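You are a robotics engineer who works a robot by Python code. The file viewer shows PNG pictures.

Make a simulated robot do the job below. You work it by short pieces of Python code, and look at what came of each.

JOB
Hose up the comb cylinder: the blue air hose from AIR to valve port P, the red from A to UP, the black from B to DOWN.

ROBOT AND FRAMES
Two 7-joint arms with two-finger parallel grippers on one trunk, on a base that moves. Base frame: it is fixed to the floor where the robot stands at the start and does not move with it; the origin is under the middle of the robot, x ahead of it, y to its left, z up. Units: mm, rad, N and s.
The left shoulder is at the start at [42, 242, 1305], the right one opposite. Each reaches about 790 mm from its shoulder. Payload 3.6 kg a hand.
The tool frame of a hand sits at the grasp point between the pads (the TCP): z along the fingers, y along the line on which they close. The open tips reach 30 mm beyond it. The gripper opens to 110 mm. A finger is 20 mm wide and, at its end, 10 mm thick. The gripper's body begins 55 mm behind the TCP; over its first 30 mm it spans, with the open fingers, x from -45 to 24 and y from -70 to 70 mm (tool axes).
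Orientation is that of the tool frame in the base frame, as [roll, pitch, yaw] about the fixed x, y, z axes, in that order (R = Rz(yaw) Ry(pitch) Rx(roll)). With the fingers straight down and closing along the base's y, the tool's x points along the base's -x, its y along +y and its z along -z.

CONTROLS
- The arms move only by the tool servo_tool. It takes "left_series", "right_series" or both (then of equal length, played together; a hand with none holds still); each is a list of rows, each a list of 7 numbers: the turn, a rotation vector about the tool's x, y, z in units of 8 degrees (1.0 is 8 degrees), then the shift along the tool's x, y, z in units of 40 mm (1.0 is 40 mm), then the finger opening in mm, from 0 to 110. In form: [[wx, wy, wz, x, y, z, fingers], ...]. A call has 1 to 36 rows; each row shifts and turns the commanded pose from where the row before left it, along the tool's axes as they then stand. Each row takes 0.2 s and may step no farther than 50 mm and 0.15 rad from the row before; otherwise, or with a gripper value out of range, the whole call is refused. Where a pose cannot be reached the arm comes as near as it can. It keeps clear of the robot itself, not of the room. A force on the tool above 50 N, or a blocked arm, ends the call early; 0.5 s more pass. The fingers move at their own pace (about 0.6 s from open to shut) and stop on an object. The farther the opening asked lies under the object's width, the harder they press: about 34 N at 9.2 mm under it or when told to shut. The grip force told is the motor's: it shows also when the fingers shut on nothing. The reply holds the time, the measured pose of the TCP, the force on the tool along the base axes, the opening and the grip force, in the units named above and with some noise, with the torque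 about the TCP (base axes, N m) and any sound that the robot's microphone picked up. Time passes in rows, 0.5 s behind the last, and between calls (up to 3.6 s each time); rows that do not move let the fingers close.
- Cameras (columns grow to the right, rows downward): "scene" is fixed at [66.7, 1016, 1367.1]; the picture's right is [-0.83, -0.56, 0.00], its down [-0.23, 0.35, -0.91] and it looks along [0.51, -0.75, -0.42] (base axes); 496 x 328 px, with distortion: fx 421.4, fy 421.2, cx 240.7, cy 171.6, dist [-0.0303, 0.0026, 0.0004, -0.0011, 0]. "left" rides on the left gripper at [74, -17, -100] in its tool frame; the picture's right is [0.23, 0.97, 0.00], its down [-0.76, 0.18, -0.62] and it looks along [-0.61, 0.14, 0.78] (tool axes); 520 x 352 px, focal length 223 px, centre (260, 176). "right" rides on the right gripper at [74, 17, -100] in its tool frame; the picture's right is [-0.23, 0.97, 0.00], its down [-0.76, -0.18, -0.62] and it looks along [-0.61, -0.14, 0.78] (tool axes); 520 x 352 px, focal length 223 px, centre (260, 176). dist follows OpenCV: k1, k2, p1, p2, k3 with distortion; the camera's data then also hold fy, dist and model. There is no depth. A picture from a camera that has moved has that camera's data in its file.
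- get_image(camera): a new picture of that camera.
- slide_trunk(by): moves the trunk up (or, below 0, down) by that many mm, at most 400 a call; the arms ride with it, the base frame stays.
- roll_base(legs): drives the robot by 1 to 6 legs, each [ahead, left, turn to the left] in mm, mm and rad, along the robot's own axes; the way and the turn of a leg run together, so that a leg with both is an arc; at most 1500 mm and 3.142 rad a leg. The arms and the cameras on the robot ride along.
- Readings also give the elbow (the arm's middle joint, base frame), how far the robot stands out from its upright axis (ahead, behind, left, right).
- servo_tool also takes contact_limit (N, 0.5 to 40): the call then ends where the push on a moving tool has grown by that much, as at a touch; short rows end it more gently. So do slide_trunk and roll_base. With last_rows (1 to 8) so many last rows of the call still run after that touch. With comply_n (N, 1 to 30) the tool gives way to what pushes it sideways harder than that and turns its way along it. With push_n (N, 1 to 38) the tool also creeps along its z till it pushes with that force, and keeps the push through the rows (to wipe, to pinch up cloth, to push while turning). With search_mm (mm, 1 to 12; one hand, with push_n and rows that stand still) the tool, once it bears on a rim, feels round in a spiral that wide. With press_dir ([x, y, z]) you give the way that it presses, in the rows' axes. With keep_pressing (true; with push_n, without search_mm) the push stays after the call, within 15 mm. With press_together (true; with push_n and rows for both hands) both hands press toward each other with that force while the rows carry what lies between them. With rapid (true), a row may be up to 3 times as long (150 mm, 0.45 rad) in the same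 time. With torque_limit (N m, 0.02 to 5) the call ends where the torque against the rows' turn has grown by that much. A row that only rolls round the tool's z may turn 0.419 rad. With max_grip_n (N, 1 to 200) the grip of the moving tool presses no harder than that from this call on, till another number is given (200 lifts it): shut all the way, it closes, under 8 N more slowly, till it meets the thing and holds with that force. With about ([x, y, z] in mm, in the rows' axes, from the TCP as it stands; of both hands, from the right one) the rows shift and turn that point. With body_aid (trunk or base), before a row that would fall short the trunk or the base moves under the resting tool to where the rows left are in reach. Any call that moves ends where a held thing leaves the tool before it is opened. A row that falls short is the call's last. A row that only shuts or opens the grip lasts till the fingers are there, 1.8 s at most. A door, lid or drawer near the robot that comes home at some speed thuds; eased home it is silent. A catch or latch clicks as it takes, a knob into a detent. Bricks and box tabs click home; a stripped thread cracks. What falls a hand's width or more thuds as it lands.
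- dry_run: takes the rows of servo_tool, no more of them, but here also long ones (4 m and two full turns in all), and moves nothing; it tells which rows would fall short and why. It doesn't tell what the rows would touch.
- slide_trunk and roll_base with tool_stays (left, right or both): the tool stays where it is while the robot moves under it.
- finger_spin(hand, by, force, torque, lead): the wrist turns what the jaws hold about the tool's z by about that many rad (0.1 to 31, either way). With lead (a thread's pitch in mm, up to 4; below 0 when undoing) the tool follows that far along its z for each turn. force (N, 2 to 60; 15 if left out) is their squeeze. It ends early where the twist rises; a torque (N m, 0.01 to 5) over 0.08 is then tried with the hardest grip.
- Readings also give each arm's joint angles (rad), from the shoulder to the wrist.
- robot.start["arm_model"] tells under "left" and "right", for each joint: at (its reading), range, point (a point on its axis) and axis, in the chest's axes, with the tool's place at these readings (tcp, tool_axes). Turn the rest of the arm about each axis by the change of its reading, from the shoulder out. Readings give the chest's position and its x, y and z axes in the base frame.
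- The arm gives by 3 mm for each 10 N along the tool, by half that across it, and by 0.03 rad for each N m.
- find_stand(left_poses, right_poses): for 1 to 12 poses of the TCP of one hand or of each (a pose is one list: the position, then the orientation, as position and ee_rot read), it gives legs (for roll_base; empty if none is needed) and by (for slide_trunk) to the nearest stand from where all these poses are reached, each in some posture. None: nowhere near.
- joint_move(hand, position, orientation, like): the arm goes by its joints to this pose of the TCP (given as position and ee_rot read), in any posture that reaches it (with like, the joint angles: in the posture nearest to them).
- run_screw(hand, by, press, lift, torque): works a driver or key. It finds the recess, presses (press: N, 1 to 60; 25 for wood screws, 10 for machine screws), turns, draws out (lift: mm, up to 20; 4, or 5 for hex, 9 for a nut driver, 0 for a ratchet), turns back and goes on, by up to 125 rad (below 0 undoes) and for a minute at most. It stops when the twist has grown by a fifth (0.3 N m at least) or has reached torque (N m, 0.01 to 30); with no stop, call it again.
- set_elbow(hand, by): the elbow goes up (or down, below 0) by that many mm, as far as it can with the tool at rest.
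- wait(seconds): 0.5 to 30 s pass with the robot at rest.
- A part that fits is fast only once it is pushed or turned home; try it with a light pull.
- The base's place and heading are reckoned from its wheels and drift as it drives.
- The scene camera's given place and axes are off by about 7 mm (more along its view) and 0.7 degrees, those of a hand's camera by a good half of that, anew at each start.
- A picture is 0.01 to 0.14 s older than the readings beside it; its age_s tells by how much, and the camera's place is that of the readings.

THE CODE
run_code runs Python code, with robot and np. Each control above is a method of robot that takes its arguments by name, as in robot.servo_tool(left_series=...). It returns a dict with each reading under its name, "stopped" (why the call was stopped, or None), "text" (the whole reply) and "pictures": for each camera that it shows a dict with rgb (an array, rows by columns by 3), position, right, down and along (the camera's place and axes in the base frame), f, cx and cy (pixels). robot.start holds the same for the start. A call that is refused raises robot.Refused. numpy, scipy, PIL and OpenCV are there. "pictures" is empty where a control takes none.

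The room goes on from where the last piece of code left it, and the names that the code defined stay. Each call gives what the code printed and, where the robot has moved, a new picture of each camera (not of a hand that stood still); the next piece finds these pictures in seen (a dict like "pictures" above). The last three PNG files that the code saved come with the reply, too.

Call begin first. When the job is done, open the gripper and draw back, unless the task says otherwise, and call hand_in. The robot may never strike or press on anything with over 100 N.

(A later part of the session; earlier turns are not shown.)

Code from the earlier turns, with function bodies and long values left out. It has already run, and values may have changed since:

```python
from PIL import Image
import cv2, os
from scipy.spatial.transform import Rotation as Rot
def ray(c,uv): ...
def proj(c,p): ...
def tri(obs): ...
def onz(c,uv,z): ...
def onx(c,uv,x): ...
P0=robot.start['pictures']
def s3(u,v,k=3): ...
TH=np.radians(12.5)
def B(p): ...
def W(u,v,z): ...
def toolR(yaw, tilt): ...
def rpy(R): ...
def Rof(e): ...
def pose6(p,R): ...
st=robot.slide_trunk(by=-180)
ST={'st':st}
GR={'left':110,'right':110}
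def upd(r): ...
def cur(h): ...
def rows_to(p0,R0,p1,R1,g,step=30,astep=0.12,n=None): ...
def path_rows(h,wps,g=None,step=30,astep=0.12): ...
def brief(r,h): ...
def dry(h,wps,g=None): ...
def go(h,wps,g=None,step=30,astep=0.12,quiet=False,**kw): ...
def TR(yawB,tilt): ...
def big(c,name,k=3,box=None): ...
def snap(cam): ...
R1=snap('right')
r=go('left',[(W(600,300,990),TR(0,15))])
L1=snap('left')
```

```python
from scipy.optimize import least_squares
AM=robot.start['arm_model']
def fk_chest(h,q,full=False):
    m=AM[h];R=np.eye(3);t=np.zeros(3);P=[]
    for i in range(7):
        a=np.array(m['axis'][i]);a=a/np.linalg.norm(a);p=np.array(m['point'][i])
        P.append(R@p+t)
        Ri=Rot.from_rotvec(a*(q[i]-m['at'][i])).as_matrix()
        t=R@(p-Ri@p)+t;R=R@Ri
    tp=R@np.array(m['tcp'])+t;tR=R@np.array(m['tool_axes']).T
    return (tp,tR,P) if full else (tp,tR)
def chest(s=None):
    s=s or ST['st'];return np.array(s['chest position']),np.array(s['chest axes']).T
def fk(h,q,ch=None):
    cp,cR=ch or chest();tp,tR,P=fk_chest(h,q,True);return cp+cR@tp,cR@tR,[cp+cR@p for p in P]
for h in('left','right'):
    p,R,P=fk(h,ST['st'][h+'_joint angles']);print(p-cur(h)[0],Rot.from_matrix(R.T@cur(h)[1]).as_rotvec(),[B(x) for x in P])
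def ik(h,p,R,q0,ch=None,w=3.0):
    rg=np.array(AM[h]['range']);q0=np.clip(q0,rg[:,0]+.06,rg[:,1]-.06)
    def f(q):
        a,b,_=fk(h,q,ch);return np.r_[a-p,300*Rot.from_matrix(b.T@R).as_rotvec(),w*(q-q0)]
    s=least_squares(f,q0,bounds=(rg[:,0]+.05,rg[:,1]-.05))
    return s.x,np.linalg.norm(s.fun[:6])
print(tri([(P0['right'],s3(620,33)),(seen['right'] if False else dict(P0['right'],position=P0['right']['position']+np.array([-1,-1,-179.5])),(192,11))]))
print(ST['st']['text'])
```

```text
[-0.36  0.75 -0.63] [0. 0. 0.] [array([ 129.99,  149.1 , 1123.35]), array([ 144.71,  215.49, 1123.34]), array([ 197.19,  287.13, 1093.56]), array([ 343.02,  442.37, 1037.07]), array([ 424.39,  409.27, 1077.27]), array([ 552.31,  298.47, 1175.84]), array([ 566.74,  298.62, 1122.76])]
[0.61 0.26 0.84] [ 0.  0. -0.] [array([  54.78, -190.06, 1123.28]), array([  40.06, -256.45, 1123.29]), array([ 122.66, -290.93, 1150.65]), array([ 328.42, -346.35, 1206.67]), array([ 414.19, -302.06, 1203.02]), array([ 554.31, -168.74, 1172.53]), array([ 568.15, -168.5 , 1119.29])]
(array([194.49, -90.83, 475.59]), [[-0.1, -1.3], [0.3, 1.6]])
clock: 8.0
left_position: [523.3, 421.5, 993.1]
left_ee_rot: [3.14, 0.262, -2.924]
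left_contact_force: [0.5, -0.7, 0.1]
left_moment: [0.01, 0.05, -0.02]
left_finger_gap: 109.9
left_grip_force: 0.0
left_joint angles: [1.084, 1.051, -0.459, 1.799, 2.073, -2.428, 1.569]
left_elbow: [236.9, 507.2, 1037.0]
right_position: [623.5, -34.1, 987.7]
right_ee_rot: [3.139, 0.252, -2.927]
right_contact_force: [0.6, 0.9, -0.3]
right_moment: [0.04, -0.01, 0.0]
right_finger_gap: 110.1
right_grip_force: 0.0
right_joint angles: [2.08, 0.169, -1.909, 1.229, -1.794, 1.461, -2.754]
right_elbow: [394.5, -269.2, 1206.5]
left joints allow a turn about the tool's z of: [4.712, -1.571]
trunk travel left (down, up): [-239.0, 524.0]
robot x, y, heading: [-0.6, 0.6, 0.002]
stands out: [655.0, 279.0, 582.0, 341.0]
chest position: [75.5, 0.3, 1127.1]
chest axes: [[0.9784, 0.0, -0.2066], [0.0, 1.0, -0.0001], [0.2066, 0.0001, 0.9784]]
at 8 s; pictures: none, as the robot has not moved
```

```python
def chest_h(u,v,dz):
    pit=0.0623-0.00081*dz
    R=Rot.from_euler('z',TH).as_matrix()@Rot.from_euler('y',pit).as_matrix()
    return W(u+365*np.sin(pit),v,1306+dz),R
def margin(h,q):
    rg=np.array(AM[h]['range']);return np.minimum(q-rg[:,0],rg[:,1]-q).min()
CH=chest_h(40,90,-220)
tasks={'left':[('blk near',(646,360,845),-90,15),('blk park',(420,330,845),-90,15),('blue near',(388,195,845),90,15),('AIR',(700,409,897),0,15),('blue far',(600,215,845),90,15),('P',(700,176,897),0,15),('A',(700,118,897),0,15),('B',(700,68,897),0,15),('red near',(391,-115,845),90,15)],
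'right':[('blue near',(388,195,845),90,15),('blue far',(600,215,845),90,15),('P',(700,176,897),0,15),('red near',(391,-115,845),90,15),('A',(700,118,897),0,15),('red far',(615,-115,845),90,15),('UP',(700,-234,897),0,15),('DOWN',(700,-142,897),0,15),('B',(700,68,897),0,15),('blk',(450,0,845),-90,15)]}
seeds={'left':[[1.5,0.5,-1.0,1.5,2,-1.8,1.5],[1.8,0.3,1.7,1.3,-1.4,-1.4,0],[1.8,.3,-1.7,1.3,1.4,-1.4,0],[1.8,.3,-1.7,1.3,-1.8,1.4,0]],'right':[[1.8,0.3,-1.7,1.3,1.4,-1.4,0.4],[1.8,0.3,-1.7,1.3,-1.8,1.4,-2]]}
for h in tasks:
  for sd in seeds[h]:
    print(h,sd)
    for nm,p,y,t in tasks[h]:
        q,e=ik(h,W(*p),TR(y,t),np.array(sd,float),CH);P=fk(h,q,CH)[2]
        print('  ',nm,q,'err %.1f marg %.2f'%(e,margin(h,q)),'elbow',B(P[3]).round())
```

```text
left [1.5, 0.5, -1.0, 1.5, 2, -1.8, 1.5]
   blk near [ 1.25  0.64 -0.75  1.33  2.01 -2.18 -0.33] err 0.1 marg 0.68 elbow [380. 501. 960.]
   blk park [ 1.03  1.2  -0.91  2.36  2.01 -1.76  0.03] err 0.1 marg 0.15 elbow [ 254.  614. 1000.]
   blue near [ 2.84 -0.35 -2.52  2.26  2.71 -0.57  2.95] err 23.8 marg 0.05 elbow [ 315.  208. 1315.]
   AIR [ 1.51  0.72 -1.05  1.32  1.76 -1.92  1.1 ] err 0.0 marg 0.94 elbow [ 390.  519. 1020.]
   blue far [ 2.25  0.09 -2.45  1.46  2.45 -1.31  2.95] err 0.2 marg 0.05 elbow [ 439.  340. 1194.]
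   P [ 1.62  0.24 -1.23  1.2   1.72 -1.96  1.51] err 0.0 marg 0.65 elbow [ 452.  380. 1032.]
   A [ 1.65  0.08 -1.26  1.05  1.7  -1.93  1.53] err 0.1 marg 0.48 elbow [ 457.  329. 1040.]
   B [ 1.68 -0.08 -1.28  0.86  1.67 -1.88  1.5 ] err 0.1 marg 0.32 elbow [ 453.  277. 1049.]
   red near [ 2.41 -0.35 -2.23  1.56  2.81 -1.    2.95] err 146.7 marg 0.05 elbow [ 392.  202. 1227.]
left [1.8, 0.3, 1.7, 1.3, -1.4, -1.4, 0]
   blk near [ 2.1  -0.35  2.26  1.33 -1.37 -1.53 -1.97] err 0.2 marg 0.05 elbow [ 440.  245. 1148.]
   blk park [ 2.47 -0.35  2.52  2.32 -1.35 -1.2  -2.85] err 41.1 marg 0.05 elbow [ 397.  240. 1245.]
   blue near [ 2.52 -0.35  2.52  2.46 -1.35 -0.97  0.07] err 234.8 marg 0.05 elbow [ 388.  240. 1258.]
   AIR [ 2.19 -0.35  2.25  1.31 -1.56 -1.17 -0.51] err 0.1 marg 0.05 elbow [ 432.  245. 1176.]
   blue far [ 1.73 -0.35  2.52  0.08 -2.08 -2.07  2.6 ] err 98.3 marg 0.05 elbow [ 442.  240. 1033.]
   P [ 1.83 -0.34  1.79  0.08 -1.34 -1.71  0.79] err 62.7 marg 0.05 elbow [ 450.  254. 1080.]
   A [ 1.85 -0.35  2.52  0.08 -2.03 -1.64  0.79] err 57.9 marg 0.05 elbow [ 446.  240. 1070.]
   B [ 1.85 -0.35  2.52  0.08 -1.97 -1.61  0.76] err 80.9 marg 0.05 elbow [ 446.  240. 1069.]
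   red near [ 2.43 -0.35  2.52  2.46 -1.17 -1.45  0.19] err 501.9 marg 0.05 elbow [ 404.  240. 1235.]
left [1.8, 0.3, -1.7, 1.3, 1.4, -1.4, 0]
   blk near [ 1.66  0.79 -1.5   1.33  2.2  -1.65 -0.56] err 0.1 marg 0.66 elbow [ 384.  532. 1048.]
   blk park [ 1.8   1.27 -1.77  2.36  1.95 -1.41 -0.09] err 0.1 marg 0.15 elbow [ 267.  620. 1074.]
   blue near [ 2.84 -0.35 -2.52  2.26  2.71 -0.57  2.95] err 23.8 marg 0.05 elbow [ 315.  208. 1315.]
   AIR [ 1.91  0.77 -1.75  1.31  1.97 -1.5   0.99] err 0.1 marg 0.82 elbow [ 388.  529. 1101.]
   blue far [ 0.94 -0.35 -0.08  1.36  0.69 -2.81  2.83] err 47.5 marg 0.05 elbow [357. 222. 878.]
   P [ 1.94  0.26 -1.8   1.2   1.98 -1.52  1.4 ] err 0.1 marg 0.66 elbow [ 453.  385. 1114.]
   A [ 1.91  0.1  -1.76  1.05  1.99 -1.57  1.44] err 0.1 marg 0.50 elbow [ 458.  333. 1106.]
   B [ 1.86 -0.07 -1.69  0.86  1.96 -1.62  1.44] err 0.1 marg 0.33 elbow [ 455.  281. 1094.]
   red near [ 2.41 -0.35 -2.23  1.56  2.81 -1.    2.95] err 146.7 marg 0.05 elbow [ 392.  202. 1227.]
left [1.8, 0.3, -1.7, 1.3, -1.8, 1.4, 0]
   blk near [ 1.75  0.79 -1.65  1.33 -1.81  1.57  1.61] err 0.1 marg 0.92 elbow [ 386.  532. 1065.]
   blk park [ 1.64  1.27 -1.6   2.36 -2.04  1.47  2.22] err 0.2 marg 0.15 elbow [ 264.  621. 1061.]
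   blue near [ 2.11  0.3  -2.04  2.26 -1.98  1.62 -0.19] err 0.0 marg 0.25 elbow [ 442.  399. 1159.]
   AIR [ 2.12  0.72 -2.12  1.32 -1.75  1.28 -2.95] err 0.4 marg 0.05 elbow [ 390.  518. 1144.]
   blue far [ 2.05  0.25 -2.11  1.46 -1.88  1.64 -0.95] err 0.1 marg 0.46 elbow [ 449.  386. 1141.]
   P [ 2.05  0.23 -2.    1.2  -1.82  1.37 -2.58] err 0.2 marg 0.43 elbow [ 450.  375. 1143.]
   A [ 2.02  0.06 -1.98  1.06 -1.81  1.41 -2.57] err 0.2 marg 0.43 elbow [ 455.  324. 1135.]
   B [ 1.98 -0.1  -1.96  0.87 -1.81  1.45 -2.61] err 0.3 marg 0.30 elbow [ 451.  274. 1123.]
   red near [ 1.62 -0.35 -1.57  1.41 -2.49  2.18 -0.57] err 61.8 marg 0.05 elbow [ 424.  197. 1027.]
right [1.8, 0.3, -1.7, 1.3, 1.4, -1.4, 0.4]
   blue near [ 1.8   0.03 -1.73  1.94  1.8  -1.4   0.77] err 0.0 marg 0.43 elbow [ 458. -131. 1072.]
   blue far [ 1.64 -0.14 -1.47  0.98  1.95 -1.61  0.01] err 0.1 marg 0.26 elbow [ 447.  -80. 1032.]
   P [ 1.8  -0.35 -1.56  0.47  1.86 -1.66  1.33] err 4.3 marg 0.05 elbow [ 429.  -17. 1080.]
   red near [ 1.79  1.18 -1.78  2.46  1.87 -1.4   0.1 ] err 3.9 marg 0.05 elbow [ 290. -430. 1072.]
   A [ 1.84 -0.09 -1.63  0.83  1.92 -1.66  1.44] err 0.1 marg 0.31 elbow [ 454.  -94. 1088.]
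   red far [ 1.66  0.76 -1.51  1.54  2.13 -1.6  -0.34] err 0.1 marg 0.74 elbow [ 390. -345. 1045.]
   UP [ 1.88  0.78 -1.69  1.31  1.95 -1.53  0.99] err 0.0 marg 0.87 elbow [ 387. -352. 1095.]
   DOWN [ 1.91  0.62 -1.74  1.35  1.94 -1.53  1.2 ] err 0.0 marg 0.83 elbow [ 416. -309. 1103.]
   B [ 1.88  0.08 -1.7   1.03  1.95 -1.61  1.45] err 0.1 marg 0.48 elbow [ 459. -148. 1098.]
   blk [ 2.61 -0.16 -2.52  1.97  2.66 -0.91  2.95] err 37.8 marg 0.05 elbow [ 375.  -86. 1285.]
right [1.8, 0.3, -1.7, 1.3, -1.8, 1.4, -2]
   blue near [ 2.23 -0.12 -2.07  1.95 -1.65  0.8  -2.95] err 1.1 marg 0.05 elbow [ 431.  -88. 1194.]
   blue far [ 2.25 -0.2  -2.37  1.6  -1.57  0.45 -2.95] err 106.3 marg 0.05 elbow [ 428.  -70. 1190.]
   P [ 1.83 -0.35 -1.66  0.47 -2.16  1.63 -2.79] err 4.2 marg 0.05 elbow [ 429.  -17. 1085.]
   red near [ 2.34  0.6  -2.52  2.46 -2.17  0.77 -2.95] err 73.5 marg 0.05 elbow [ 389. -314. 1195.]
   A [ 1.95 -0.11 -1.88  0.83 -1.9   1.5  -2.63] err 0.1 marg 0.29 elbow [ 451.  -89. 1114.]
   red far [ 2.26  0.55 -2.52  2.03 -2.2   0.56 -2.95] err 141.4 marg 0.05 elbow [ 404. -300. 1180.]
   UP [ 2.17  0.7  -2.21  1.32 -1.66  1.22 -2.95] err 1.0 marg 0.05 elbow [ 389. -335. 1155.]
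   DOWN [ 2.02  0.59 -1.92  1.35 -1.93  1.4  -2.79] err 0.0 marg 0.22 elbow [ 416. -304. 1128.]
   B [ 1.97  0.06 -1.89  1.03 -1.91  1.47 -2.59] err 0.1 marg 0.41 elbow [ 456. -142. 1123.]
   blk [ 1.89  0.35 -1.83  2.02 -2.21  1.94 -0.53] err 0.1 marg 0.49 elbow [ 449. -232. 1099.]
at 8 s; pictures: none, as the robot has not moved
```

```python
go('right',[(W(520,-230,1100),TR(0,15))])
go('left',[(W(540,330,1100),TR(0,15))])
q,e=ik('right',W(520,-230,1100),TR(10,15),np.array([1.8,0.6,-1.7,1.6,1.9,-1.5,0.9]));print(q,e)
r=upd(robot.joint_move(hand='right',position=W(520,-230,1100).tolist(),orientation=rpy(TR(10,15)).tolist(),like=q.tolist()));brief(r,'right')
r=upd(robot.set_elbow(hand='left',by=90));brief(r,'left');print(r['left_elbow'],r['stands out'])
```

```text
[right] t=9.6 B=[ 518.96 -232.13 1099.3 ] yawB=0.1 tilt=15.6 roll=0.0 F_B=[ 0.08 -0.12  0.3 ] gap=110.1 grip=0.1 q=[ 2.37  0.48 -1.88  1.61 -1.75  1.62 -2.78] stopped=None
   > right joints allow a turn about the tool's z of: [6.283, -0.175]
[left] t=11.0 B=[ 537.06  328.65 1102.9 ] yawB=-0.0 tilt=15.1 roll=0.1 F_B=[-0.54 -0.6   0.  ] gap=109.9 grip=0.1 q=[ 1.64  1.33 -0.84  1.9   2.56 -2.55  1.75] stopped=None
   > left joints allow a turn about the tool's z of: [4.887, -1.396]
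[ 2.24  0.51 -1.69  1.59  2.35 -1.76  1.23] 0.03936746272040752
[right] t=16.2 B=[ 520.68 -230.36 1097.9 ] yawB=9.9 tilt=14.9 roll=-0.3 F_B=[-0.42 -0.52  0.2 ] gap=110.1 grip=0.0 q=[ 2.26  0.51 -1.72  1.59  2.36 -1.75  1.22] stopped=None
[left] t=18.1 B=[ 538.05  328.94 1101.9 ] yawB=-0.0 tilt=15.1 roll=0.1 F_B=[ 0.03  0.61 -0.2 ] gap=109.9 grip=0.0 q=[ 1.9   1.38 -1.25  1.91  2.38 -2.25  1.54] stopped=None
[168.3, 541.0, 1165.4] [598.0, 279.0, 609.0, 436.0]
at 18 s; pictures: scene, right, left
```

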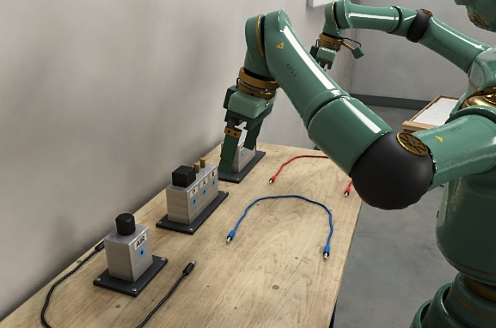

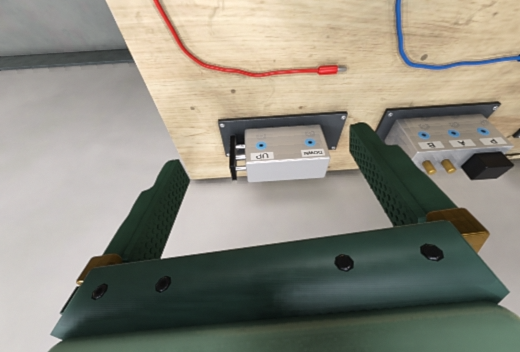

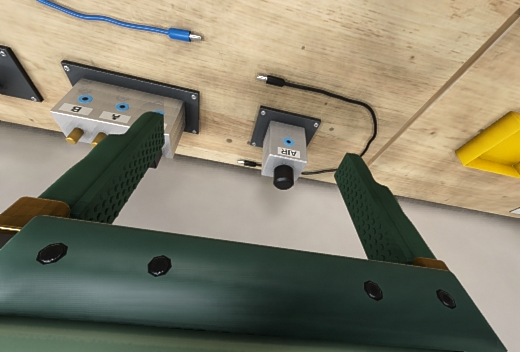

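```python
r=upd(robot.roll_base(legs=[[0,0,float(TH)]]));brief(r,'left');print(r['robot x, y, heading'],r['stands out'])
print(dry('left',[(W(380,450,1130),TR(75,20))]))
```

```text
[left] t=19.6 B=[ 455.43  435.86 1101.5 ] yawB=12.2 tilt=15.2 roll=0.0 F_B=[-0.98  0.22  0.6 ] gap=109.9 grip=0.0 q=[ 1.9   1.38 -1.25  1.91  2.38 -2.25  1.54] stopped=None
[4.3, -3.9, 0.213] [598.0, 296.0, 610.0, 435.0]
every row is in reach
at 20 s; pictures: scene, right, left
```

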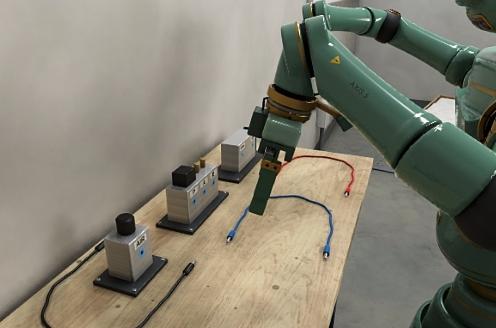

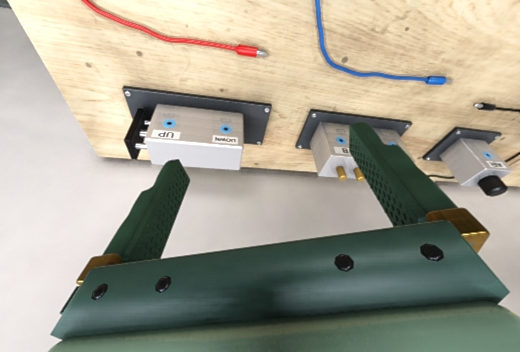

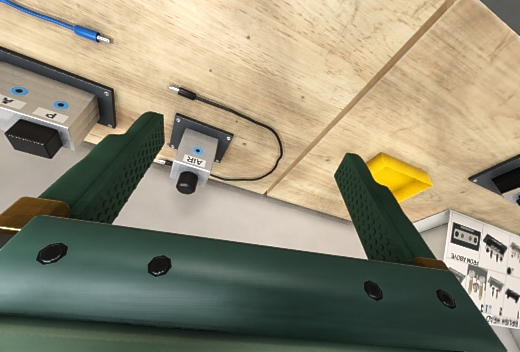

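```python
r=go('left',[(W(380,450,1130),TR(75,25))]);c=snap('left');big(c,'a',2)
```

```text
[left] t=22.4 B=[ 383.57  450.36 1130.6 ] yawB=74.3 tilt=24.8 roll=0.3 F_B=[0.13 0.59 0.5 ] gap=109.9 grip=0.1 q=[ 2.86  1.36 -2.24  2.13  2.68 -2.67  3.03] stopped=None
   > left joints allow a turn about the tool's z of: [6.109, 0.0]
at 22 s; pictures: scene, left, a.png
```

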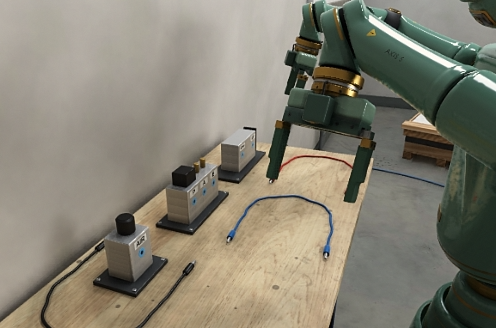

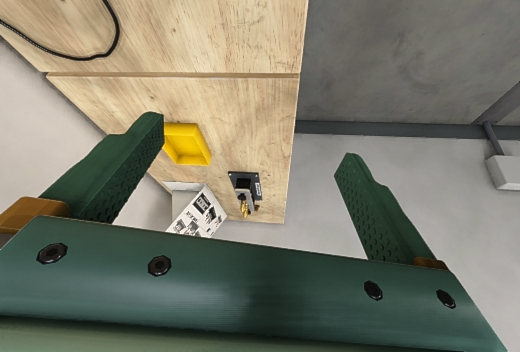

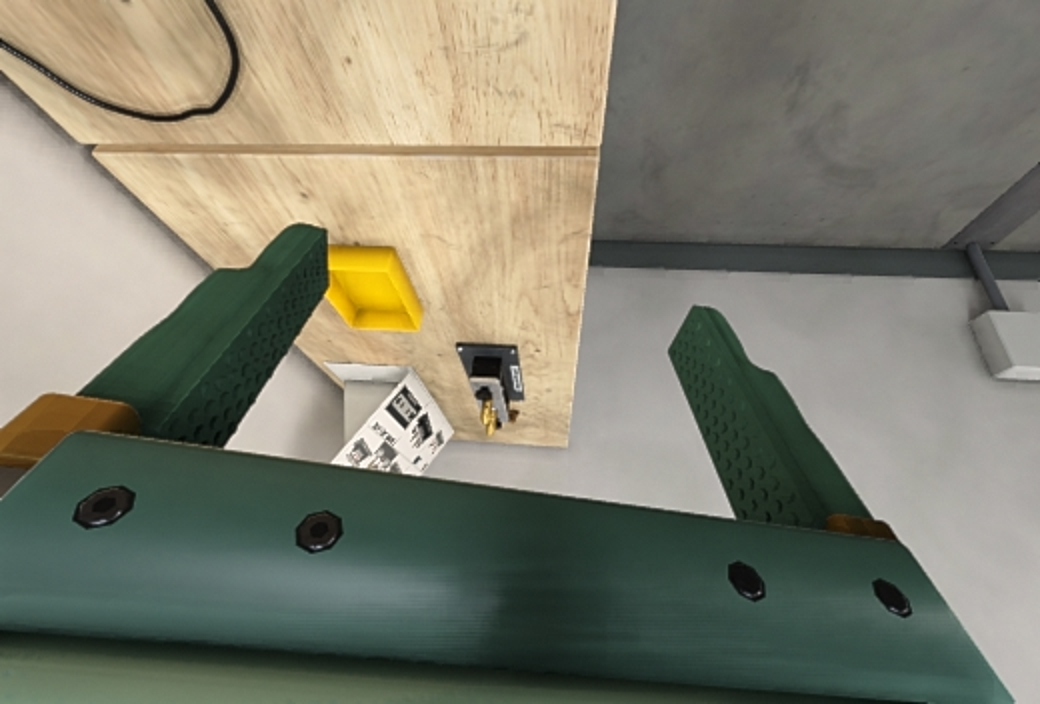

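```python
for uv in [(458,344),(520,346),(325,364),(412,368),(453,432),(570,447),(400,247),(421,331)]:
    print(uv,B(onz(c,s3(*uv,2),815)))
print(B(onz(c,s3(700,248,2),0)))
go('left',[(W(520,260,1100),TR(0,15))])
go('right',[(W(520,-180,1100),TR(0,15))])
r=upd(robot.roll_base(legs=[[0,340,0]]));brief(r,'left');brief(r,'right');print(r['robot x, y, heading'],B(r['robot x, y, heading']),r['stands out'])
```

```text
(458, 344) [ 568.97 1050.73  815.  ]
(520, 346) [ 453.79 1046.41  815.  ]
(325, 364) [ 886.32 1174.02  815.  ]
(412, 368) [ 691.03 1169.22  815.  ]
(453, 432) [ 694.94 1615.71  815.  ]
(570, 447) [ 344.51 1686.61  815.  ]
(400, 247) [595.07 785.08 815.  ]
(421, 331) [ 627.6  1008.53  815.  ]
[-116.39 1710.83    0.  ]
[left] t=25.2 B=[ 516.08  257.09 1099.3 ] yawB=-0.3 tilt=15.2 roll=0.1 F_B=[ 0.23 -0.36 -0.2 ] gap=109.9 grip=0.2 q=[ 2.19  0.93 -1.69  1.87  2.28 -1.9   1.54] stopped=None
   > left joints allow a turn about the tool's z of: [5.061, -1.92]
[right] t=27.1 B=[ 521.51 -178.1  1101.1 ] yawB=-0.0 tilt=15.0 roll=-0.1 F_B=[-0.12 -0.08  1.  ] gap=110.1 grip=0.0 q=[ 2.3   0.69 -1.79  1.81  2.32 -1.78  1.64] stopped=None
   > right joints allow a turn about the tool's z of: [1.92, -5.236]
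[left] t=29.9 B=[ 518.43  612.82 1097.6 ] yawB=-0.3 tilt=15.2 roll=0.1 F_B=[-0.58  0.64  0.4 ] gap=109.9 grip=0.1 q=[ 2.22  0.93 -1.69  1.87  2.31 -1.92  1.56] stopped=None
[right] t=29.9 B=[ 521.11  175.37 1101.4 ] yawB=-0.1 tilt=15.0 roll=-0.1 F_B=[-0.82 -0.02 -0.8 ] gap=110.1 grip=0.1 q=[ 2.3   0.69 -1.79  1.81  2.32 -1.78  1.64] stopped=None
[-74.1, 347.7, 0.211] [  2.91 355.5    0.21] [551.0, 296.0, 543.0, 486.0]
at 30 s; pictures: scene, right, left
```

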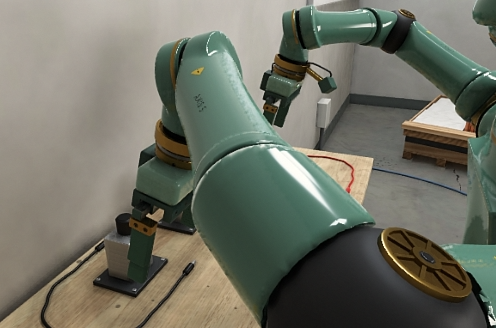

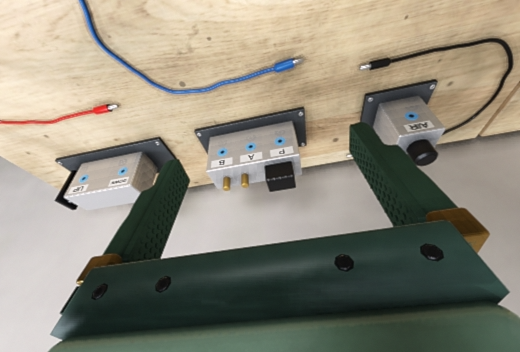

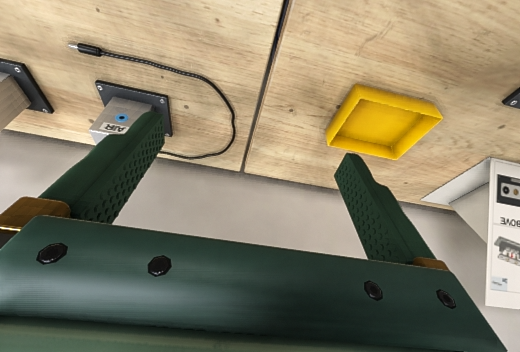

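```python
r=upd(robot.roll_base(legs=[[30,0,0]]));print(B(r['robot x, y, heading']),r['stopped'])
r=upd(robot.slide_trunk(by=-40));brief(r,'left');brief(r,'right');print(r['chest position'],r['stands out'])
calR=[((620,150,960),0,20),((600,230,930),25,20),((640,60,950),35,10),((600,200,930),-25,30),((660,125,935),0,15),((560,120,1000),10,10),((600,300,960),10,25),((620,-60,960),20,25)]
calL=[((640,400,950),0,20),((620,480,950),-35,15),((620,330,940),-30,20),((660,409,930),0,15),((560,350,1000),-10,10),((610,330,940),20,30),((660,520,940),-60,20)]
for h,cal in(('right',calR),('left',calL)):
    q=np.array(ST['st'][h+'_joint angles'])
    for p,y,t in cal:
        q,e=ik(h,W(*p),TR(y,t),q);print(h,p,y,t,q,'err %.1f marg %.2f'%(e,margin(h,q)),B(fk(h,q)[2][3]).round())
```

```text
[ 31.96 354.38   0.21] None
[left] t=32.2 B=[ 546.38  610.92 1060.1 ] yawB=-0.3 tilt=15.4 roll=0.0 F_B=[-0.41  0.91 -0.6 ] gap=109.9 grip=0.0 q=[ 2.27  0.96 -1.67  1.93  2.33 -1.95  1.6 ] stopped=None
[right] t=32.2 B=[ 550.02  173.16 1063.  ] yawB=-0.0 tilt=15.0 roll=-0.1 F_B=[ 0.51 -0.01 -0.2 ] gap=110.1 grip=0.0 q=[ 2.37  0.71 -1.81  1.87  2.33 -1.77  1.67] stopped=None
[35.5, 369.5, 1101.9] [551.0, 320.0, 548.0, 492.0]
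right (620, 150, 960) 0 20 [ 2.1   0.72 -1.83  1.76  1.92 -1.53  1.5 ] err 0.0 marg 0.73 [ 375.  -75. 1163.]
right (600, 230, 930) 25 20 [ 1.98  0.61 -1.76  1.8   1.85 -1.42  1.18] err 0.0 marg 0.72 [ 399.  -48. 1139.]
right (640, 60, 950) 35 10 [ 1.95  0.82 -1.67  1.45  2.19 -1.7   0.52] err 0.1 marg 0.68 [ 361. -100. 1129.]
right (600, 200, 930) -25 30 [ 2.05  0.52 -1.87  1.87  1.74 -1.74  2.36] err 0.1 marg 0.64 [ 409.  -22. 1157.]
right (660, 125, 935) 0 15 [ 1.89  0.67 -1.63  1.49  1.95 -1.66  1.33] err 0.1 marg 0.92 [ 391.  -63. 1118.]
right (560, 120, 1000) 10 10 [ 2.09  0.86 -1.65  1.86  2.25 -1.85  1.4 ] err 0.0 marg 0.62 [ 346. -109. 1158.]
right (600, 300, 960) 10 25 [ 1.96  0.4  -1.64  1.76  1.78 -1.63  1.7 ] err 0.0 marg 0.76 [ 426.   13. 1140.]
right (620, -60, 960) 20 25 [ 1.82  1.2  -1.47  1.6   1.98 -1.47  0.47] err 0.1 marg 0.88 [ 269. -171. 1102.]
left (640, 400, 950) 0 20 [ 1.97  0.3  -1.7   1.49  1.9  -1.65  1.72] err 0.0 marg 0.70 [ 440.  655. 1144.]
left (620, 480, 950) -35 15 [ 1.86  0.6  -1.53  1.63  2.02 -1.68  0.95] err 0.0 marg 0.85 [ 411.  743. 1113.]
left (620, 330, 940) -30 20 [ 1.86  0.21 -1.57  1.46  1.85 -1.58  1.23] err 0.0 marg 0.61 [ 447.  627. 1113.]
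left (660, 409, 930) 0 15 [ 1.91  0.26 -1.68  1.32  1.96 -1.67  1.59] err 0.0 marg 0.67 [ 444.  645. 1125.]
left (560, 350, 1000) -10 10 [ 2.1   0.22 -1.66  1.56  2.25 -1.79  1.73] err 0.0 marg 0.61 [ 435.  630. 1185.]
left (610, 330, 940) 20 30 [ 2.07  0.01 -1.88  1.46  1.87 -1.7   2.35] err 0.0 marg 0.41 [ 439.  567. 1171.]
left (660, 520, 940) -60 20 [ 1.7   0.64 -1.33  1.43  2.06 -1.67  0.23] err 0.1 marg 0.81 [ 404.  755. 1076.]
at 32 s; pictures: scene, right, left
```

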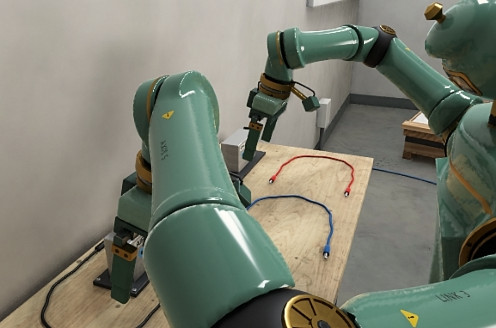

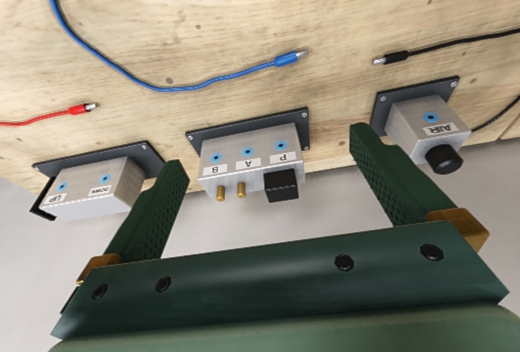

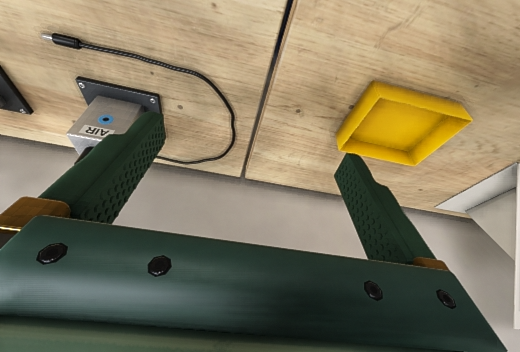

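```python
def settle(t=0.5):
    return upd(robot.wait(seconds=t))
def look(h):
    settle();return snap(h)
CAL={'right':[],'left':[]}
CAL['right'].append(look('right'));CAL['left'].append(look('left'))
for p,y,t in calR:
    r=go('right',[(W(*p),TR(y,t))],quiet=True)
    if r['stopped']: break
    CAL['right'].append(look('right'))
go('right',[(W(540,0,1050),TR(10,15))])
for p,y,t in calL:
    r=go('left',[(W(*p),TR(y,t))],quiet=True)
    if r['stopped']: break
    CAL['left'].append(look('left'))
go('left',[(W(620,480,1000),TR(-60,15))])
def sheet(cs,name,cols=3):
    ims=[c['rgb'] if isinstance(c,dict) else c for c in cs]
    while len(ims)%cols: ims.append(np.zeros_like(ims[0]))
    Image.fromarray(np.vstack([np.hstack(ims[i:i+cols]) for i in range(0,len(ims),cols)])).save(name+'.png')
sheet(CAL['right'],'a');sheet(CAL['left'],'b')
for h in CAL:
    for c in CAL[h]: print(h,c['tR'].T@(c['position']-c['tp']),c['tR'].T@c['along'])
```

```text
[right] t=53.0 B=[ 538.     -0.25 1050.1 ] yawB=10.1 tilt=15.2 roll=-0.3 F_B=[-0.41 -0.93 -0.1 ] gap=110.1 grip=0.1 q=[ 2.2   1.19 -1.64  1.88  2.29 -1.92  1.14] stopped=None
   > right joints allow a turn about the tool's z of: [1.92, -4.712]
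[left] t=70.1 B=[ 621.56  482.   1003.  ] yawB=-60.2 tilt=14.9 roll=-0.1 F_B=[ 0.55  0.18 -0.4 ] gap=109.9 grip=0.0 q=[ 1.96  0.58 -1.51  1.52  2.26 -1.75  0.45] stopped=None
   > left joints allow a turn about the tool's z of: [4.014, -3.142]
right [ 73.73  17.59 -97.36] [-0.61 -0.14  0.78]
right [ 73.6   17.5  -99.77] [-0.61 -0.14  0.78]
right [ 73.66  19.11 -99.96] [-0.61 -0.15  0.78]
right [  75.1    17.95 -101.65] [-0.61 -0.14  0.78]
right [  74.42   17.83 -101.51] [-0.61 -0.14  0.78]
right [ 75.17  16.93 -99.95] [-0.61 -0.14  0.78]
right [  73.01   16.74 -100.2 ] [-0.61 -0.14  0.78]
right [ 74.08  18.43 -98.95] [-0.61 -0.14  0.78]
right [  74.16   17.35 -100.86] [-0.61 -0.14  0.78]
left [  72.94  -15.91 -100.11] [-0.61  0.14  0.78]
left [  72.61  -18.02 -100.53] [-0.61  0.14  0.78]
left [  72.27  -17.85 -100.4 ] [-0.61  0.14  0.78]
left [ 73.05 -20.27 -98.08] [-0.61  0.14  0.78]
left [  72.74  -16.12 -100.9 ] [-0.61  0.14  0.78]
left [  72.13  -18.1  -101.97] [-0.61  0.14  0.78]
left [ 72.82 -17.3  -99.55] [-0.61  0.14  0.78]
left [ 72.49 -16.9  -98.79] [-0.61  0.14  0.78]
at 70 s; pictures: scene, right, left, a.png, b.png
```

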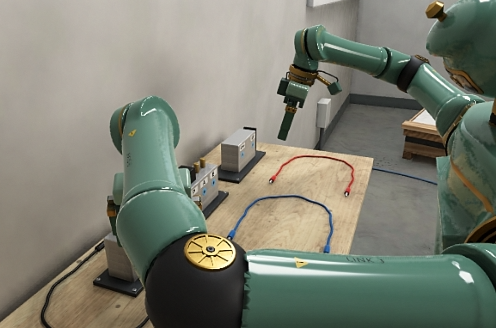

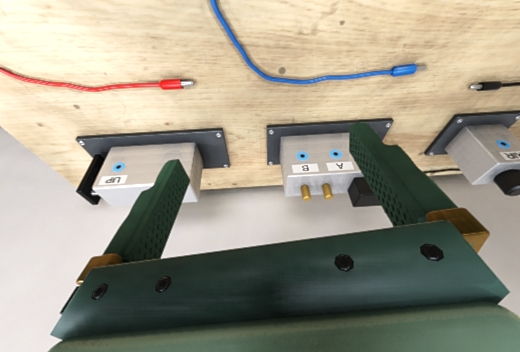

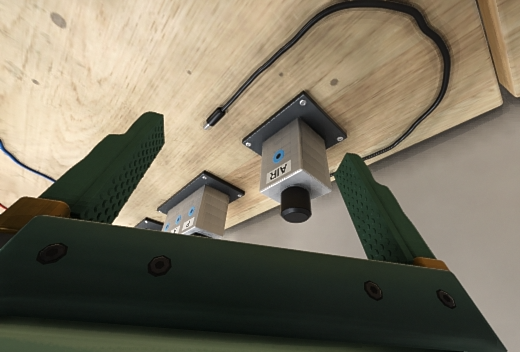

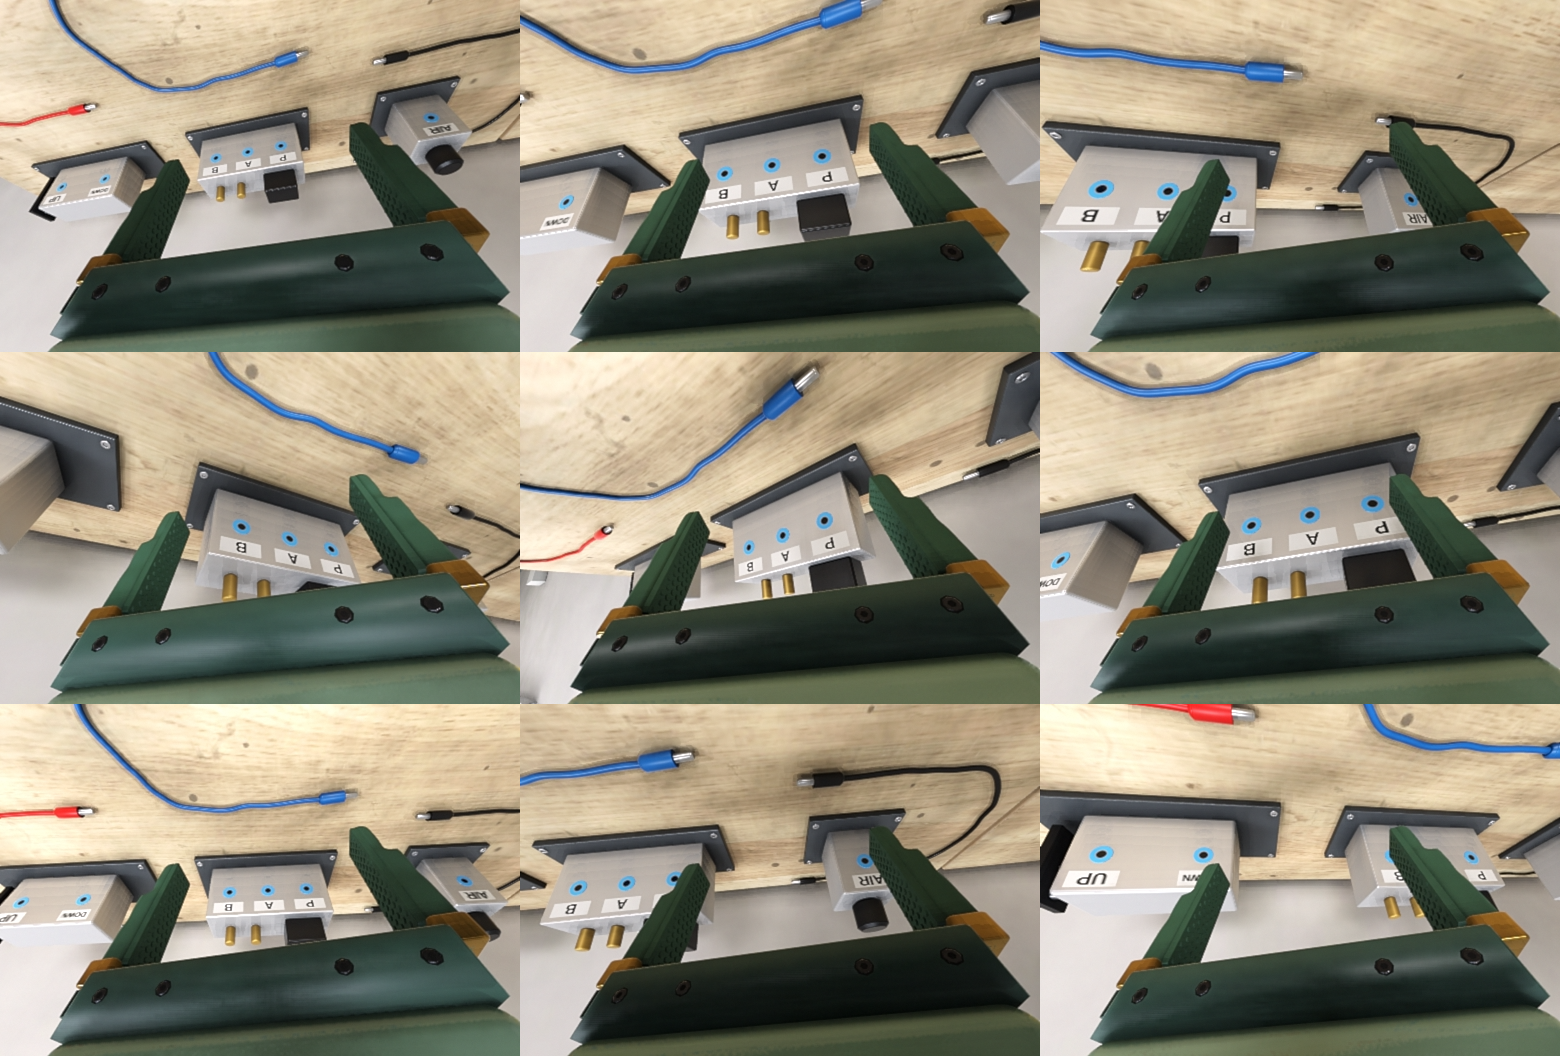

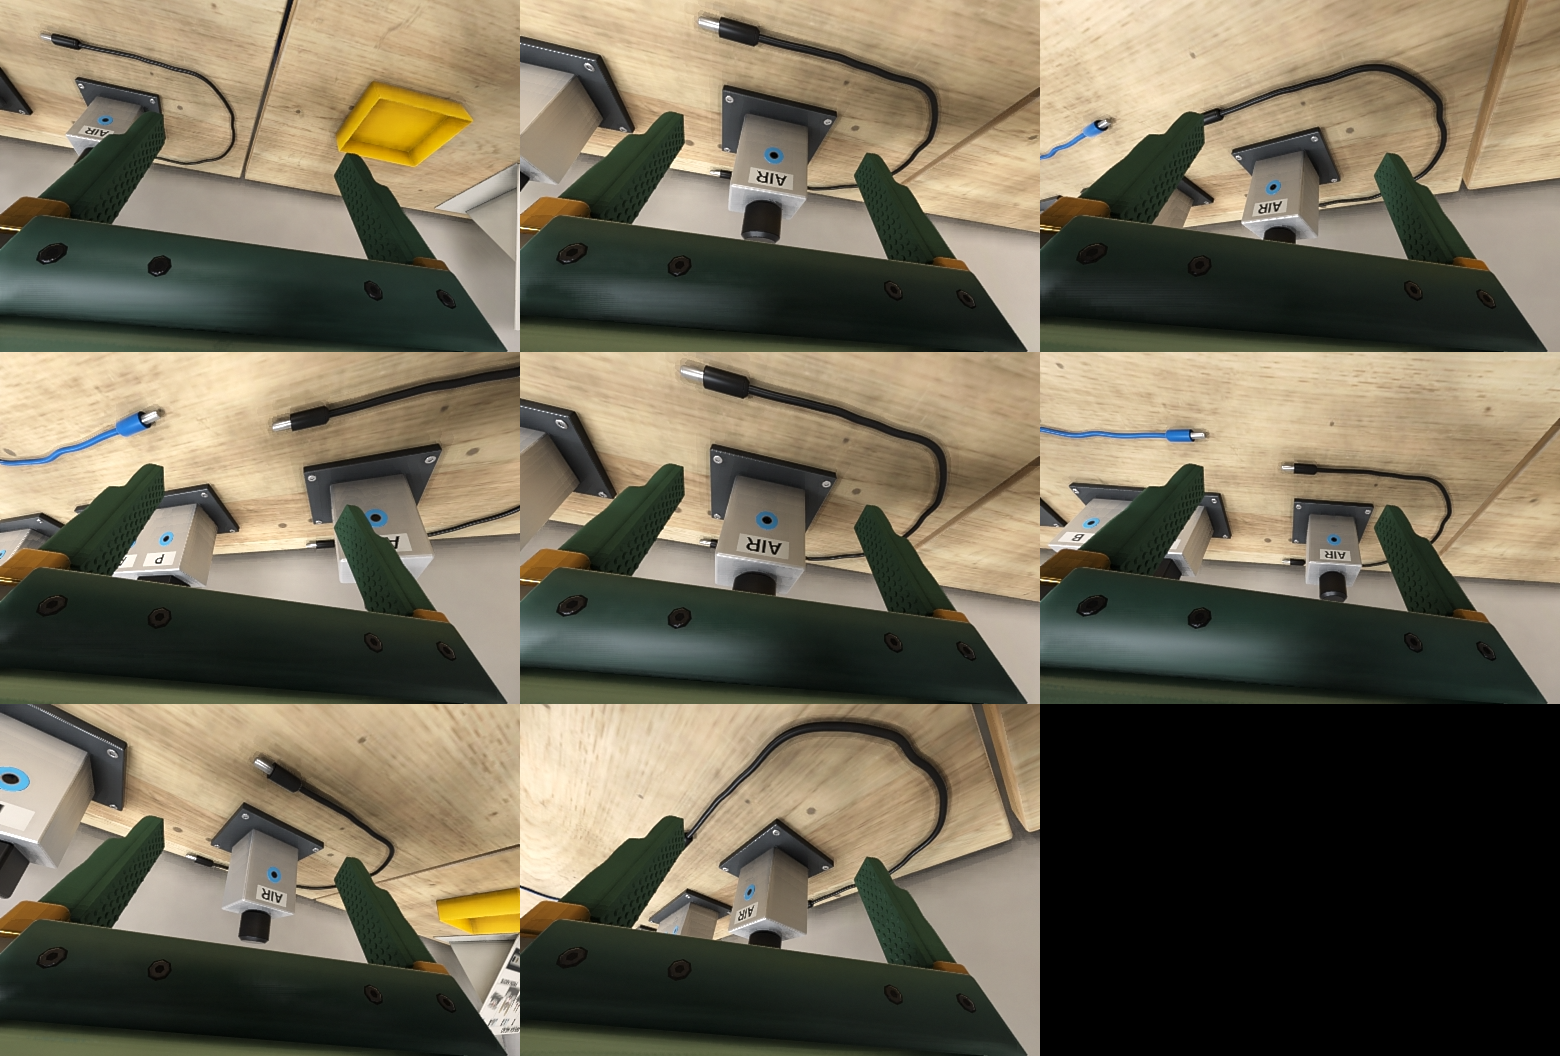

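```python
for i in range(10):
    r=settle(0.5);c=snap('left')
    print(r['clock'],B(r['left_position']),B(r['right_position']),B(r['chest position']),B(r['robot x, y, heading']),c['tR'].T@(c['position']-c['tp']))
```

```text
70.6 [ 621.82  482.25 1002.9 ] [ 537.75    0.01 1050.4 ] [ 114.56  353.18 1102.4 ] [ 31.86 354.4    0.21] [  73.    -19.16 -100.29]
71.1 [ 621.79  482.15 1002.9 ] [ 537.73   -0.09 1050.4 ] [ 114.54  353.08 1102.4 ] [ 31.86 354.4    0.21] [  73.03  -19.16 -100.19]
71.6 [ 621.82  482.25 1002.9 ] [ 537.63   -0.07 1050.4 ] [ 114.54  353.08 1102.4 ] [ 31.86 354.4    0.21] [  73.    -19.16 -100.29]
72.1 [ 621.82  482.25 1002.9 ] [ 537.73   -0.09 1050.4 ] [ 114.54  353.08 1102.4 ] [ 31.86 354.4    0.21] [  73.03  -19.16 -100.19]
72.6 [ 621.82  482.25 1002.9 ] [ 537.73   -0.09 1050.4 ] [ 114.54  353.08 1102.4 ] [ 31.86 354.4    0.21] [  73.    -19.16 -100.29]
73.1 [ 621.82  482.25 1002.9 ] [ 537.73   -0.09 1050.4 ] [ 114.54  353.08 1102.4 ] [ 31.86 354.4    0.21] [  73.03  -19.16 -100.19]
73.6 [ 621.82  482.25 1002.9 ] [ 537.73   -0.09 1050.4 ] [ 114.54  353.08 1102.4 ] [ 31.86 354.4    0.21] [  73.    -19.16 -100.29]
74.1 [ 621.82  482.25 1002.9 ] [ 537.73   -0.09 1050.4 ] [ 114.54  353.08 1102.4 ] [ 31.86 354.4    0.21] [  73.    -19.16 -100.29]
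74.7 [ 621.82  482.25 1002.9 ] [ 537.73   -0.09 1050.4 ] [ 114.54  353.08 1102.4 ] [ 31.86 354.4    0.21] [  73.    -19.16 -100.29]
75.2 [ 621.82  482.25 1002.9 ] [ 537.73   -0.09 1050.4 ] [ 114.54  353.08 1102.4 ] [ 31.86 354.4    0.21] [  73.    -19.16 -100.29]
at 75 s; pictures: scene
```

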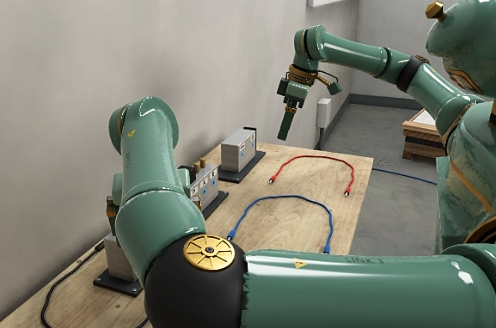

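```python
from scipy import ndimage as ndi
def rings(rgb):
    k=4
    im=cv2.resize(rgb,None,fx=k,fy=k,interpolation=cv2.INTER_CUBIC).astype(float)
    b=(im[...,2]-im[...,0])/(im[...,2]+im[...,0]+20)
    m=(b>0.17)&(im[...,2]>90)
    lab,n=ndi.label(m);out=[]
    for i,sl in enumerate(ndi.find_objects(lab)):
        a=lab[sl]==i+1
        if a.sum()<200 or a.sum()>30000: continue
        f=ndi.binary_fill_holes(a)
        if f.sum()-a.sum()<0.03*f.sum(): continue
        cs,_=cv2.findContours(f.astype(np.uint8),cv2.RETR_EXTERNAL,cv2.CHAIN_APPROX_NONE)
        e=cv2.fitEllipse(cs[0]);ar=np.pi*e[1][0]*e[1][1]/4
        cp=cs[0][:,0].astype(float)-e[0];an=np.radians(e[2]);Rm=np.array([[np.cos(an),np.sin(an)],[-np.sin(an),np.cos(an)]])
        rr=np.linalg.norm((cp@Rm.T)/(np.array(e[1])/2),axis=1)
        if rr.std()>0.04: continue
        yy,xx=np.nonzero(f)
        out.append((np.array([(xx.mean()+sl[1].start+.5)/k-.5,(yy.mean()+sl[0].start+.5)/k-.5]),np.array(e[1])/k))
    return out
PORT={'AIR':W(723,409,874),'P':W(723,176,874),'A':W(723,121,874),'B':W(723,67,874),'DOWN':W(723,-142,874),'UP':W(723,-234,874)}
def assoc(c,port=None,tol=22):
    port=port or PORT;o={}
    for uv,ax in rings(c['rgb']):
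        d={k:np.linalg.norm(proj(c,p)-uv) for k,p in port.items() if (p-c['position'])@c['along']>20};k=min(d,key=d.get)
        if d[k]<tol: o[k]=(uv,ax,d[k])
    return o
OBS=[]
for h in CAL:
    for i,c in enumerate(CAL[h]):
        o=assoc(c);print(h,i,{k:(v[0].round(1).tolist(),round(v[2],1)) for k,v in o.items()})
        OBS+=[(h,c,k,v[0]) for k,v in o.items()]
def camR(c): return np.stack([c['right'],c['down'],c['along']],1)
NOM={'left':(np.array([74,-17,-100.]),None),'right':(np.array([74,17,-100.]),None)}
for h in NOM:
    NOM[h]=(NOM[h][0],Rot.from_matrix([c['tR'].T@camR(c) for c in CAL[h]]).mean().as_matrix())
def corr(c,h,x,mode):
    dR=Rot.from_rotvec(x[3:6]).as_matrix()
    if mode=='cam':
        R=camR(c);p=c['position']+R@NOM[h][1].T@x[:3];R=R@dR
    else:
        p=c['tp']+c['tR']@(NOM[h][0]+x[:3]);R=c['tR']@NOM[h][1]@dR
    return dict(c,position=p,right=R[:,0],down=R[:,1],along=R[:,2])
names=list(PORT)
SOL={}
for mode in('cam','tcp'):
    def f(x):
        res=[]
        for h,c,k,uv in OBS:
            j=names.index(k);res+=list(proj(corr(c,h,x[:6] if h=='right' else x[6:12],mode),x[12+3*j:15+3*j])-uv)
        return np.r_[res,x[:3]/8,x[3:6]/.02,x[6:9]/8,x[9:12]/.02]
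    s=least_squares(f,np.r_[np.zeros(12),np.concatenate([PORT[k] for k in names])]);SOL[mode]=s.x
    print(mode,'rms',np.sqrt(np.mean(s.fun[:-12]**2)),'R',s.x[:3],np.degrees(s.x[3:6]),'L',s.x[6:9],np.degrees(s.x[9:12]))
    for j,k in enumerate(names): print('  ',k,B(s.x[12+3*j:15+3*j]))
```

```text
right 0 {'AIR': ([430.7, 117.4], np.float64(4.8)), 'P': ([280.4, 145.5], np.float64(3.5)), 'A': ([247.3, 151.7], np.float64(2.4)), 'B': ([215.6, 157.7], np.float64(1.6))}
right 1 {'P': ([301.7, 155.9], np.float64(7.0)), 'A': ([251.5, 164.9], np.float64(4.7)), 'B': ([204.2, 173.4], np.float64(4.1)), 'DOWN': ([45.9, 201.7], np.float64(13.2))}
right 2 {'B': ([60.7, 188.8], np.float64(7.5)), 'A': ([127.6, 191.0], np.float64(6.3)), 'AIR': ([370.5, 199.2], np.float64(8.1))}
right 3 {'B': ([241.0, 174.4], np.float64(9.4)), 'A': ([289.1, 186.5], np.float64(11.9)), 'P': ([330.7, 196.9], np.float64(12.9))}
right 4 {'P': ([304.2, 168.2], np.float64(7.0)), 'A': ([262.4, 183.0], np.float64(6.9)), 'B': ([228.5, 195.1], np.float64(7.8))}
right 5 {'P': ([332.2, 151.4], np.float64(9.1)), 'A': ([269.5, 162.7], np.float64(5.2)), 'B': ([211.0, 173.3], np.float64(3.8)), 'DOWN': ([20.3, 207.9], np.float64(17.2))}
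right 6 {'AIR': ([464.0, 176.6], np.float64(7.1)), 'P': ([306.0, 184.2], np.float64(6.4)), 'A': ([267.5, 186.1], np.float64(5.1)), 'B': ([229.1, 188.0], np.float64(4.0)), 'DOWN': ([83.0, 195.2], np.float64(8.5)), 'UP': ([20.8, 198.3], np.float64(10.9))}
right 7 {'AIR': ([344.4, 156.6], np.float64(6.9)), 'A': ([106.2, 179.0], np.float64(6.0)), 'B': ([57.8, 183.6], np.float64(8.7))}
right 8 {'UP': ([60.9, 149.9], np.float64(6.8)), 'DOWN': ([163.0, 150.7], np.float64(3.4)), 'P': ([430.8, 153.1], np.float64(13.5))}
left 0 {'AIR': ([104.9, 119.8], np.float64(11.3))}
left 1 {'AIR': ([253.4, 155.1], np.float64(5.4))}
left 2 {'AIR': ([232.8, 187.0], np.float64(11.1))}
left 3 {'P': ([165.8, 186.4], np.float64(8.5))}
left 4 {'AIR': ([246.4, 168.0], np.float64(6.5))}
left 5 {'B': ([50.8, 170.6], np.float64(13.7)), 'AIR': ([293.5, 187.3], np.float64(3.2))}
left 6 {'AIR': ([273.6, 170.3], np.float64(4.2))}
left 7 {'AIR': ([229.3, 187.8], np.float64(13.3))}
cam rms 0.44186153837861164 R [4.23 0.13 5.14] [ 0.51  0.16 -0.28] L [-0.28  2.6   9.58] [ 0.05  0.3  -0.01]
   AIR [714.44 406.49 877.99]
   P [711.98 181.79 878.08]
   A [711.28 126.67 878.38]
   B [710.68  71.51 878.56]
   DOWN [ 707.92 -138.34  879.36]
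   UP [ 705.   -226.47  881.28]
tcp rms 0.43818445486374075 R [ 5.05 -0.25  6.38] [ 0.26  0.27 -0.2 ] L [-1.67  0.38  9.89] [-0.2   0.28  0.21]
   AIR [713.01 404.6  879.56]
   P [712.11 180.95 878.18]
   A [710.81 126.1  878.48]
   B [710.18  71.34 878.44]
   DOWN [ 708.16 -138.26  878.36]
   UP [ 705.46 -226.2   879.66]
at 75 s; pictures: none, as the robot has not moved
```

```python
from PIL import ImageDraw
def toolcam(h,x):
    R=NOM[h][1]@Rot.from_rotvec(x[3:6]).as_matrix()
    return dict(position=NOM[h][0]+x[:3],right=R[:,0],down=R[:,1],along=R[:,2],f=223.,cx=260.,cy=176.)
def crop(c,center,half=30,k=8,marks=(),gain=1.0,gamma=1.0):
    hw,hh=(half,half) if np.isscalar(half) else half
    x0,y0=int(round(center[0]))-hw,int(round(center[1]))-hh
    rgb=c['rgb'] if isinstance(c,dict) else c
    rgb=np.clip(255*(rgb/255.)**gamma*gain,0,255).astype(np.uint8)
    im=Image.fromarray(rgb).crop((x0,y0,x0+2*hw,y0+2*hh)).resize((2*hw*k,2*hh*k),Image.BICUBIC)
    d=ImageDraw.Draw(im)
    for t in range(0,2*hw):
        if (x0+t)%10==0: d.line([((t+.5)*k,0),((t+.5)*k,6)],fill='yellow');d.text(((t+.5)*k+2,6),str(x0+t),fill='yellow')
    for t in range(0,2*hh):
        if (y0+t)%10==0: d.line([(0,(t+.5)*k),(6,(t+.5)*k)],fill='yellow');d.text((8,(t+.5)*k-5),str(y0+t),fill='yellow')
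    for uv,col in marks:
        x,y=(uv[0]-x0+.5)*k,(uv[1]-y0+.5)*k;d.line([(x-4,y),(x+4,y)],fill=col);d.line([(x,y-4),(x,y+4)],fill=col)
    return np.array(im)
ims=[]
for h,c,xs in(('right',CAL['right'][3],SOL['tcp'][:6]),('left',CAL['left'][1],SOL['tcp'][6:12])):
    for sy in(-55,55):
        mk=[]
        for x,col in((np.zeros(6),'red'),(xs,'cyan')):
            tc=toolcam(h,x)
            for sx in(-10,10): mk.append((proj(tc,[sx,sy,30]),col))
        print(h,sy,[m[0] for m in mk])
        ims.append(crop(c,np.mean([m[0] for m in mk],0),35,9,mk,gamma=.6))
sheet(ims,'a',2)
```

```text
right -55 [array([190.18, 170.13]), array([177.83, 147.12]), array([190.07, 181.63]), array([177.71, 159.12])]
right 55 [array([345.01, 139.87]), array([345.13, 111.49]), array([347.1 , 152.71]), array([347.57, 125.05])]
left -55 [array([175.12, 140.1 ]), array([174.99, 111.73]), array([168.32, 145.07]), array([167.5 , 115.16])]
left 55 [array([329.93, 170.28]), array([342.28, 147.27]), array([332.75, 175.89]), array([346.1 , 152.01])]
at 75 s; pictures: a.png
```

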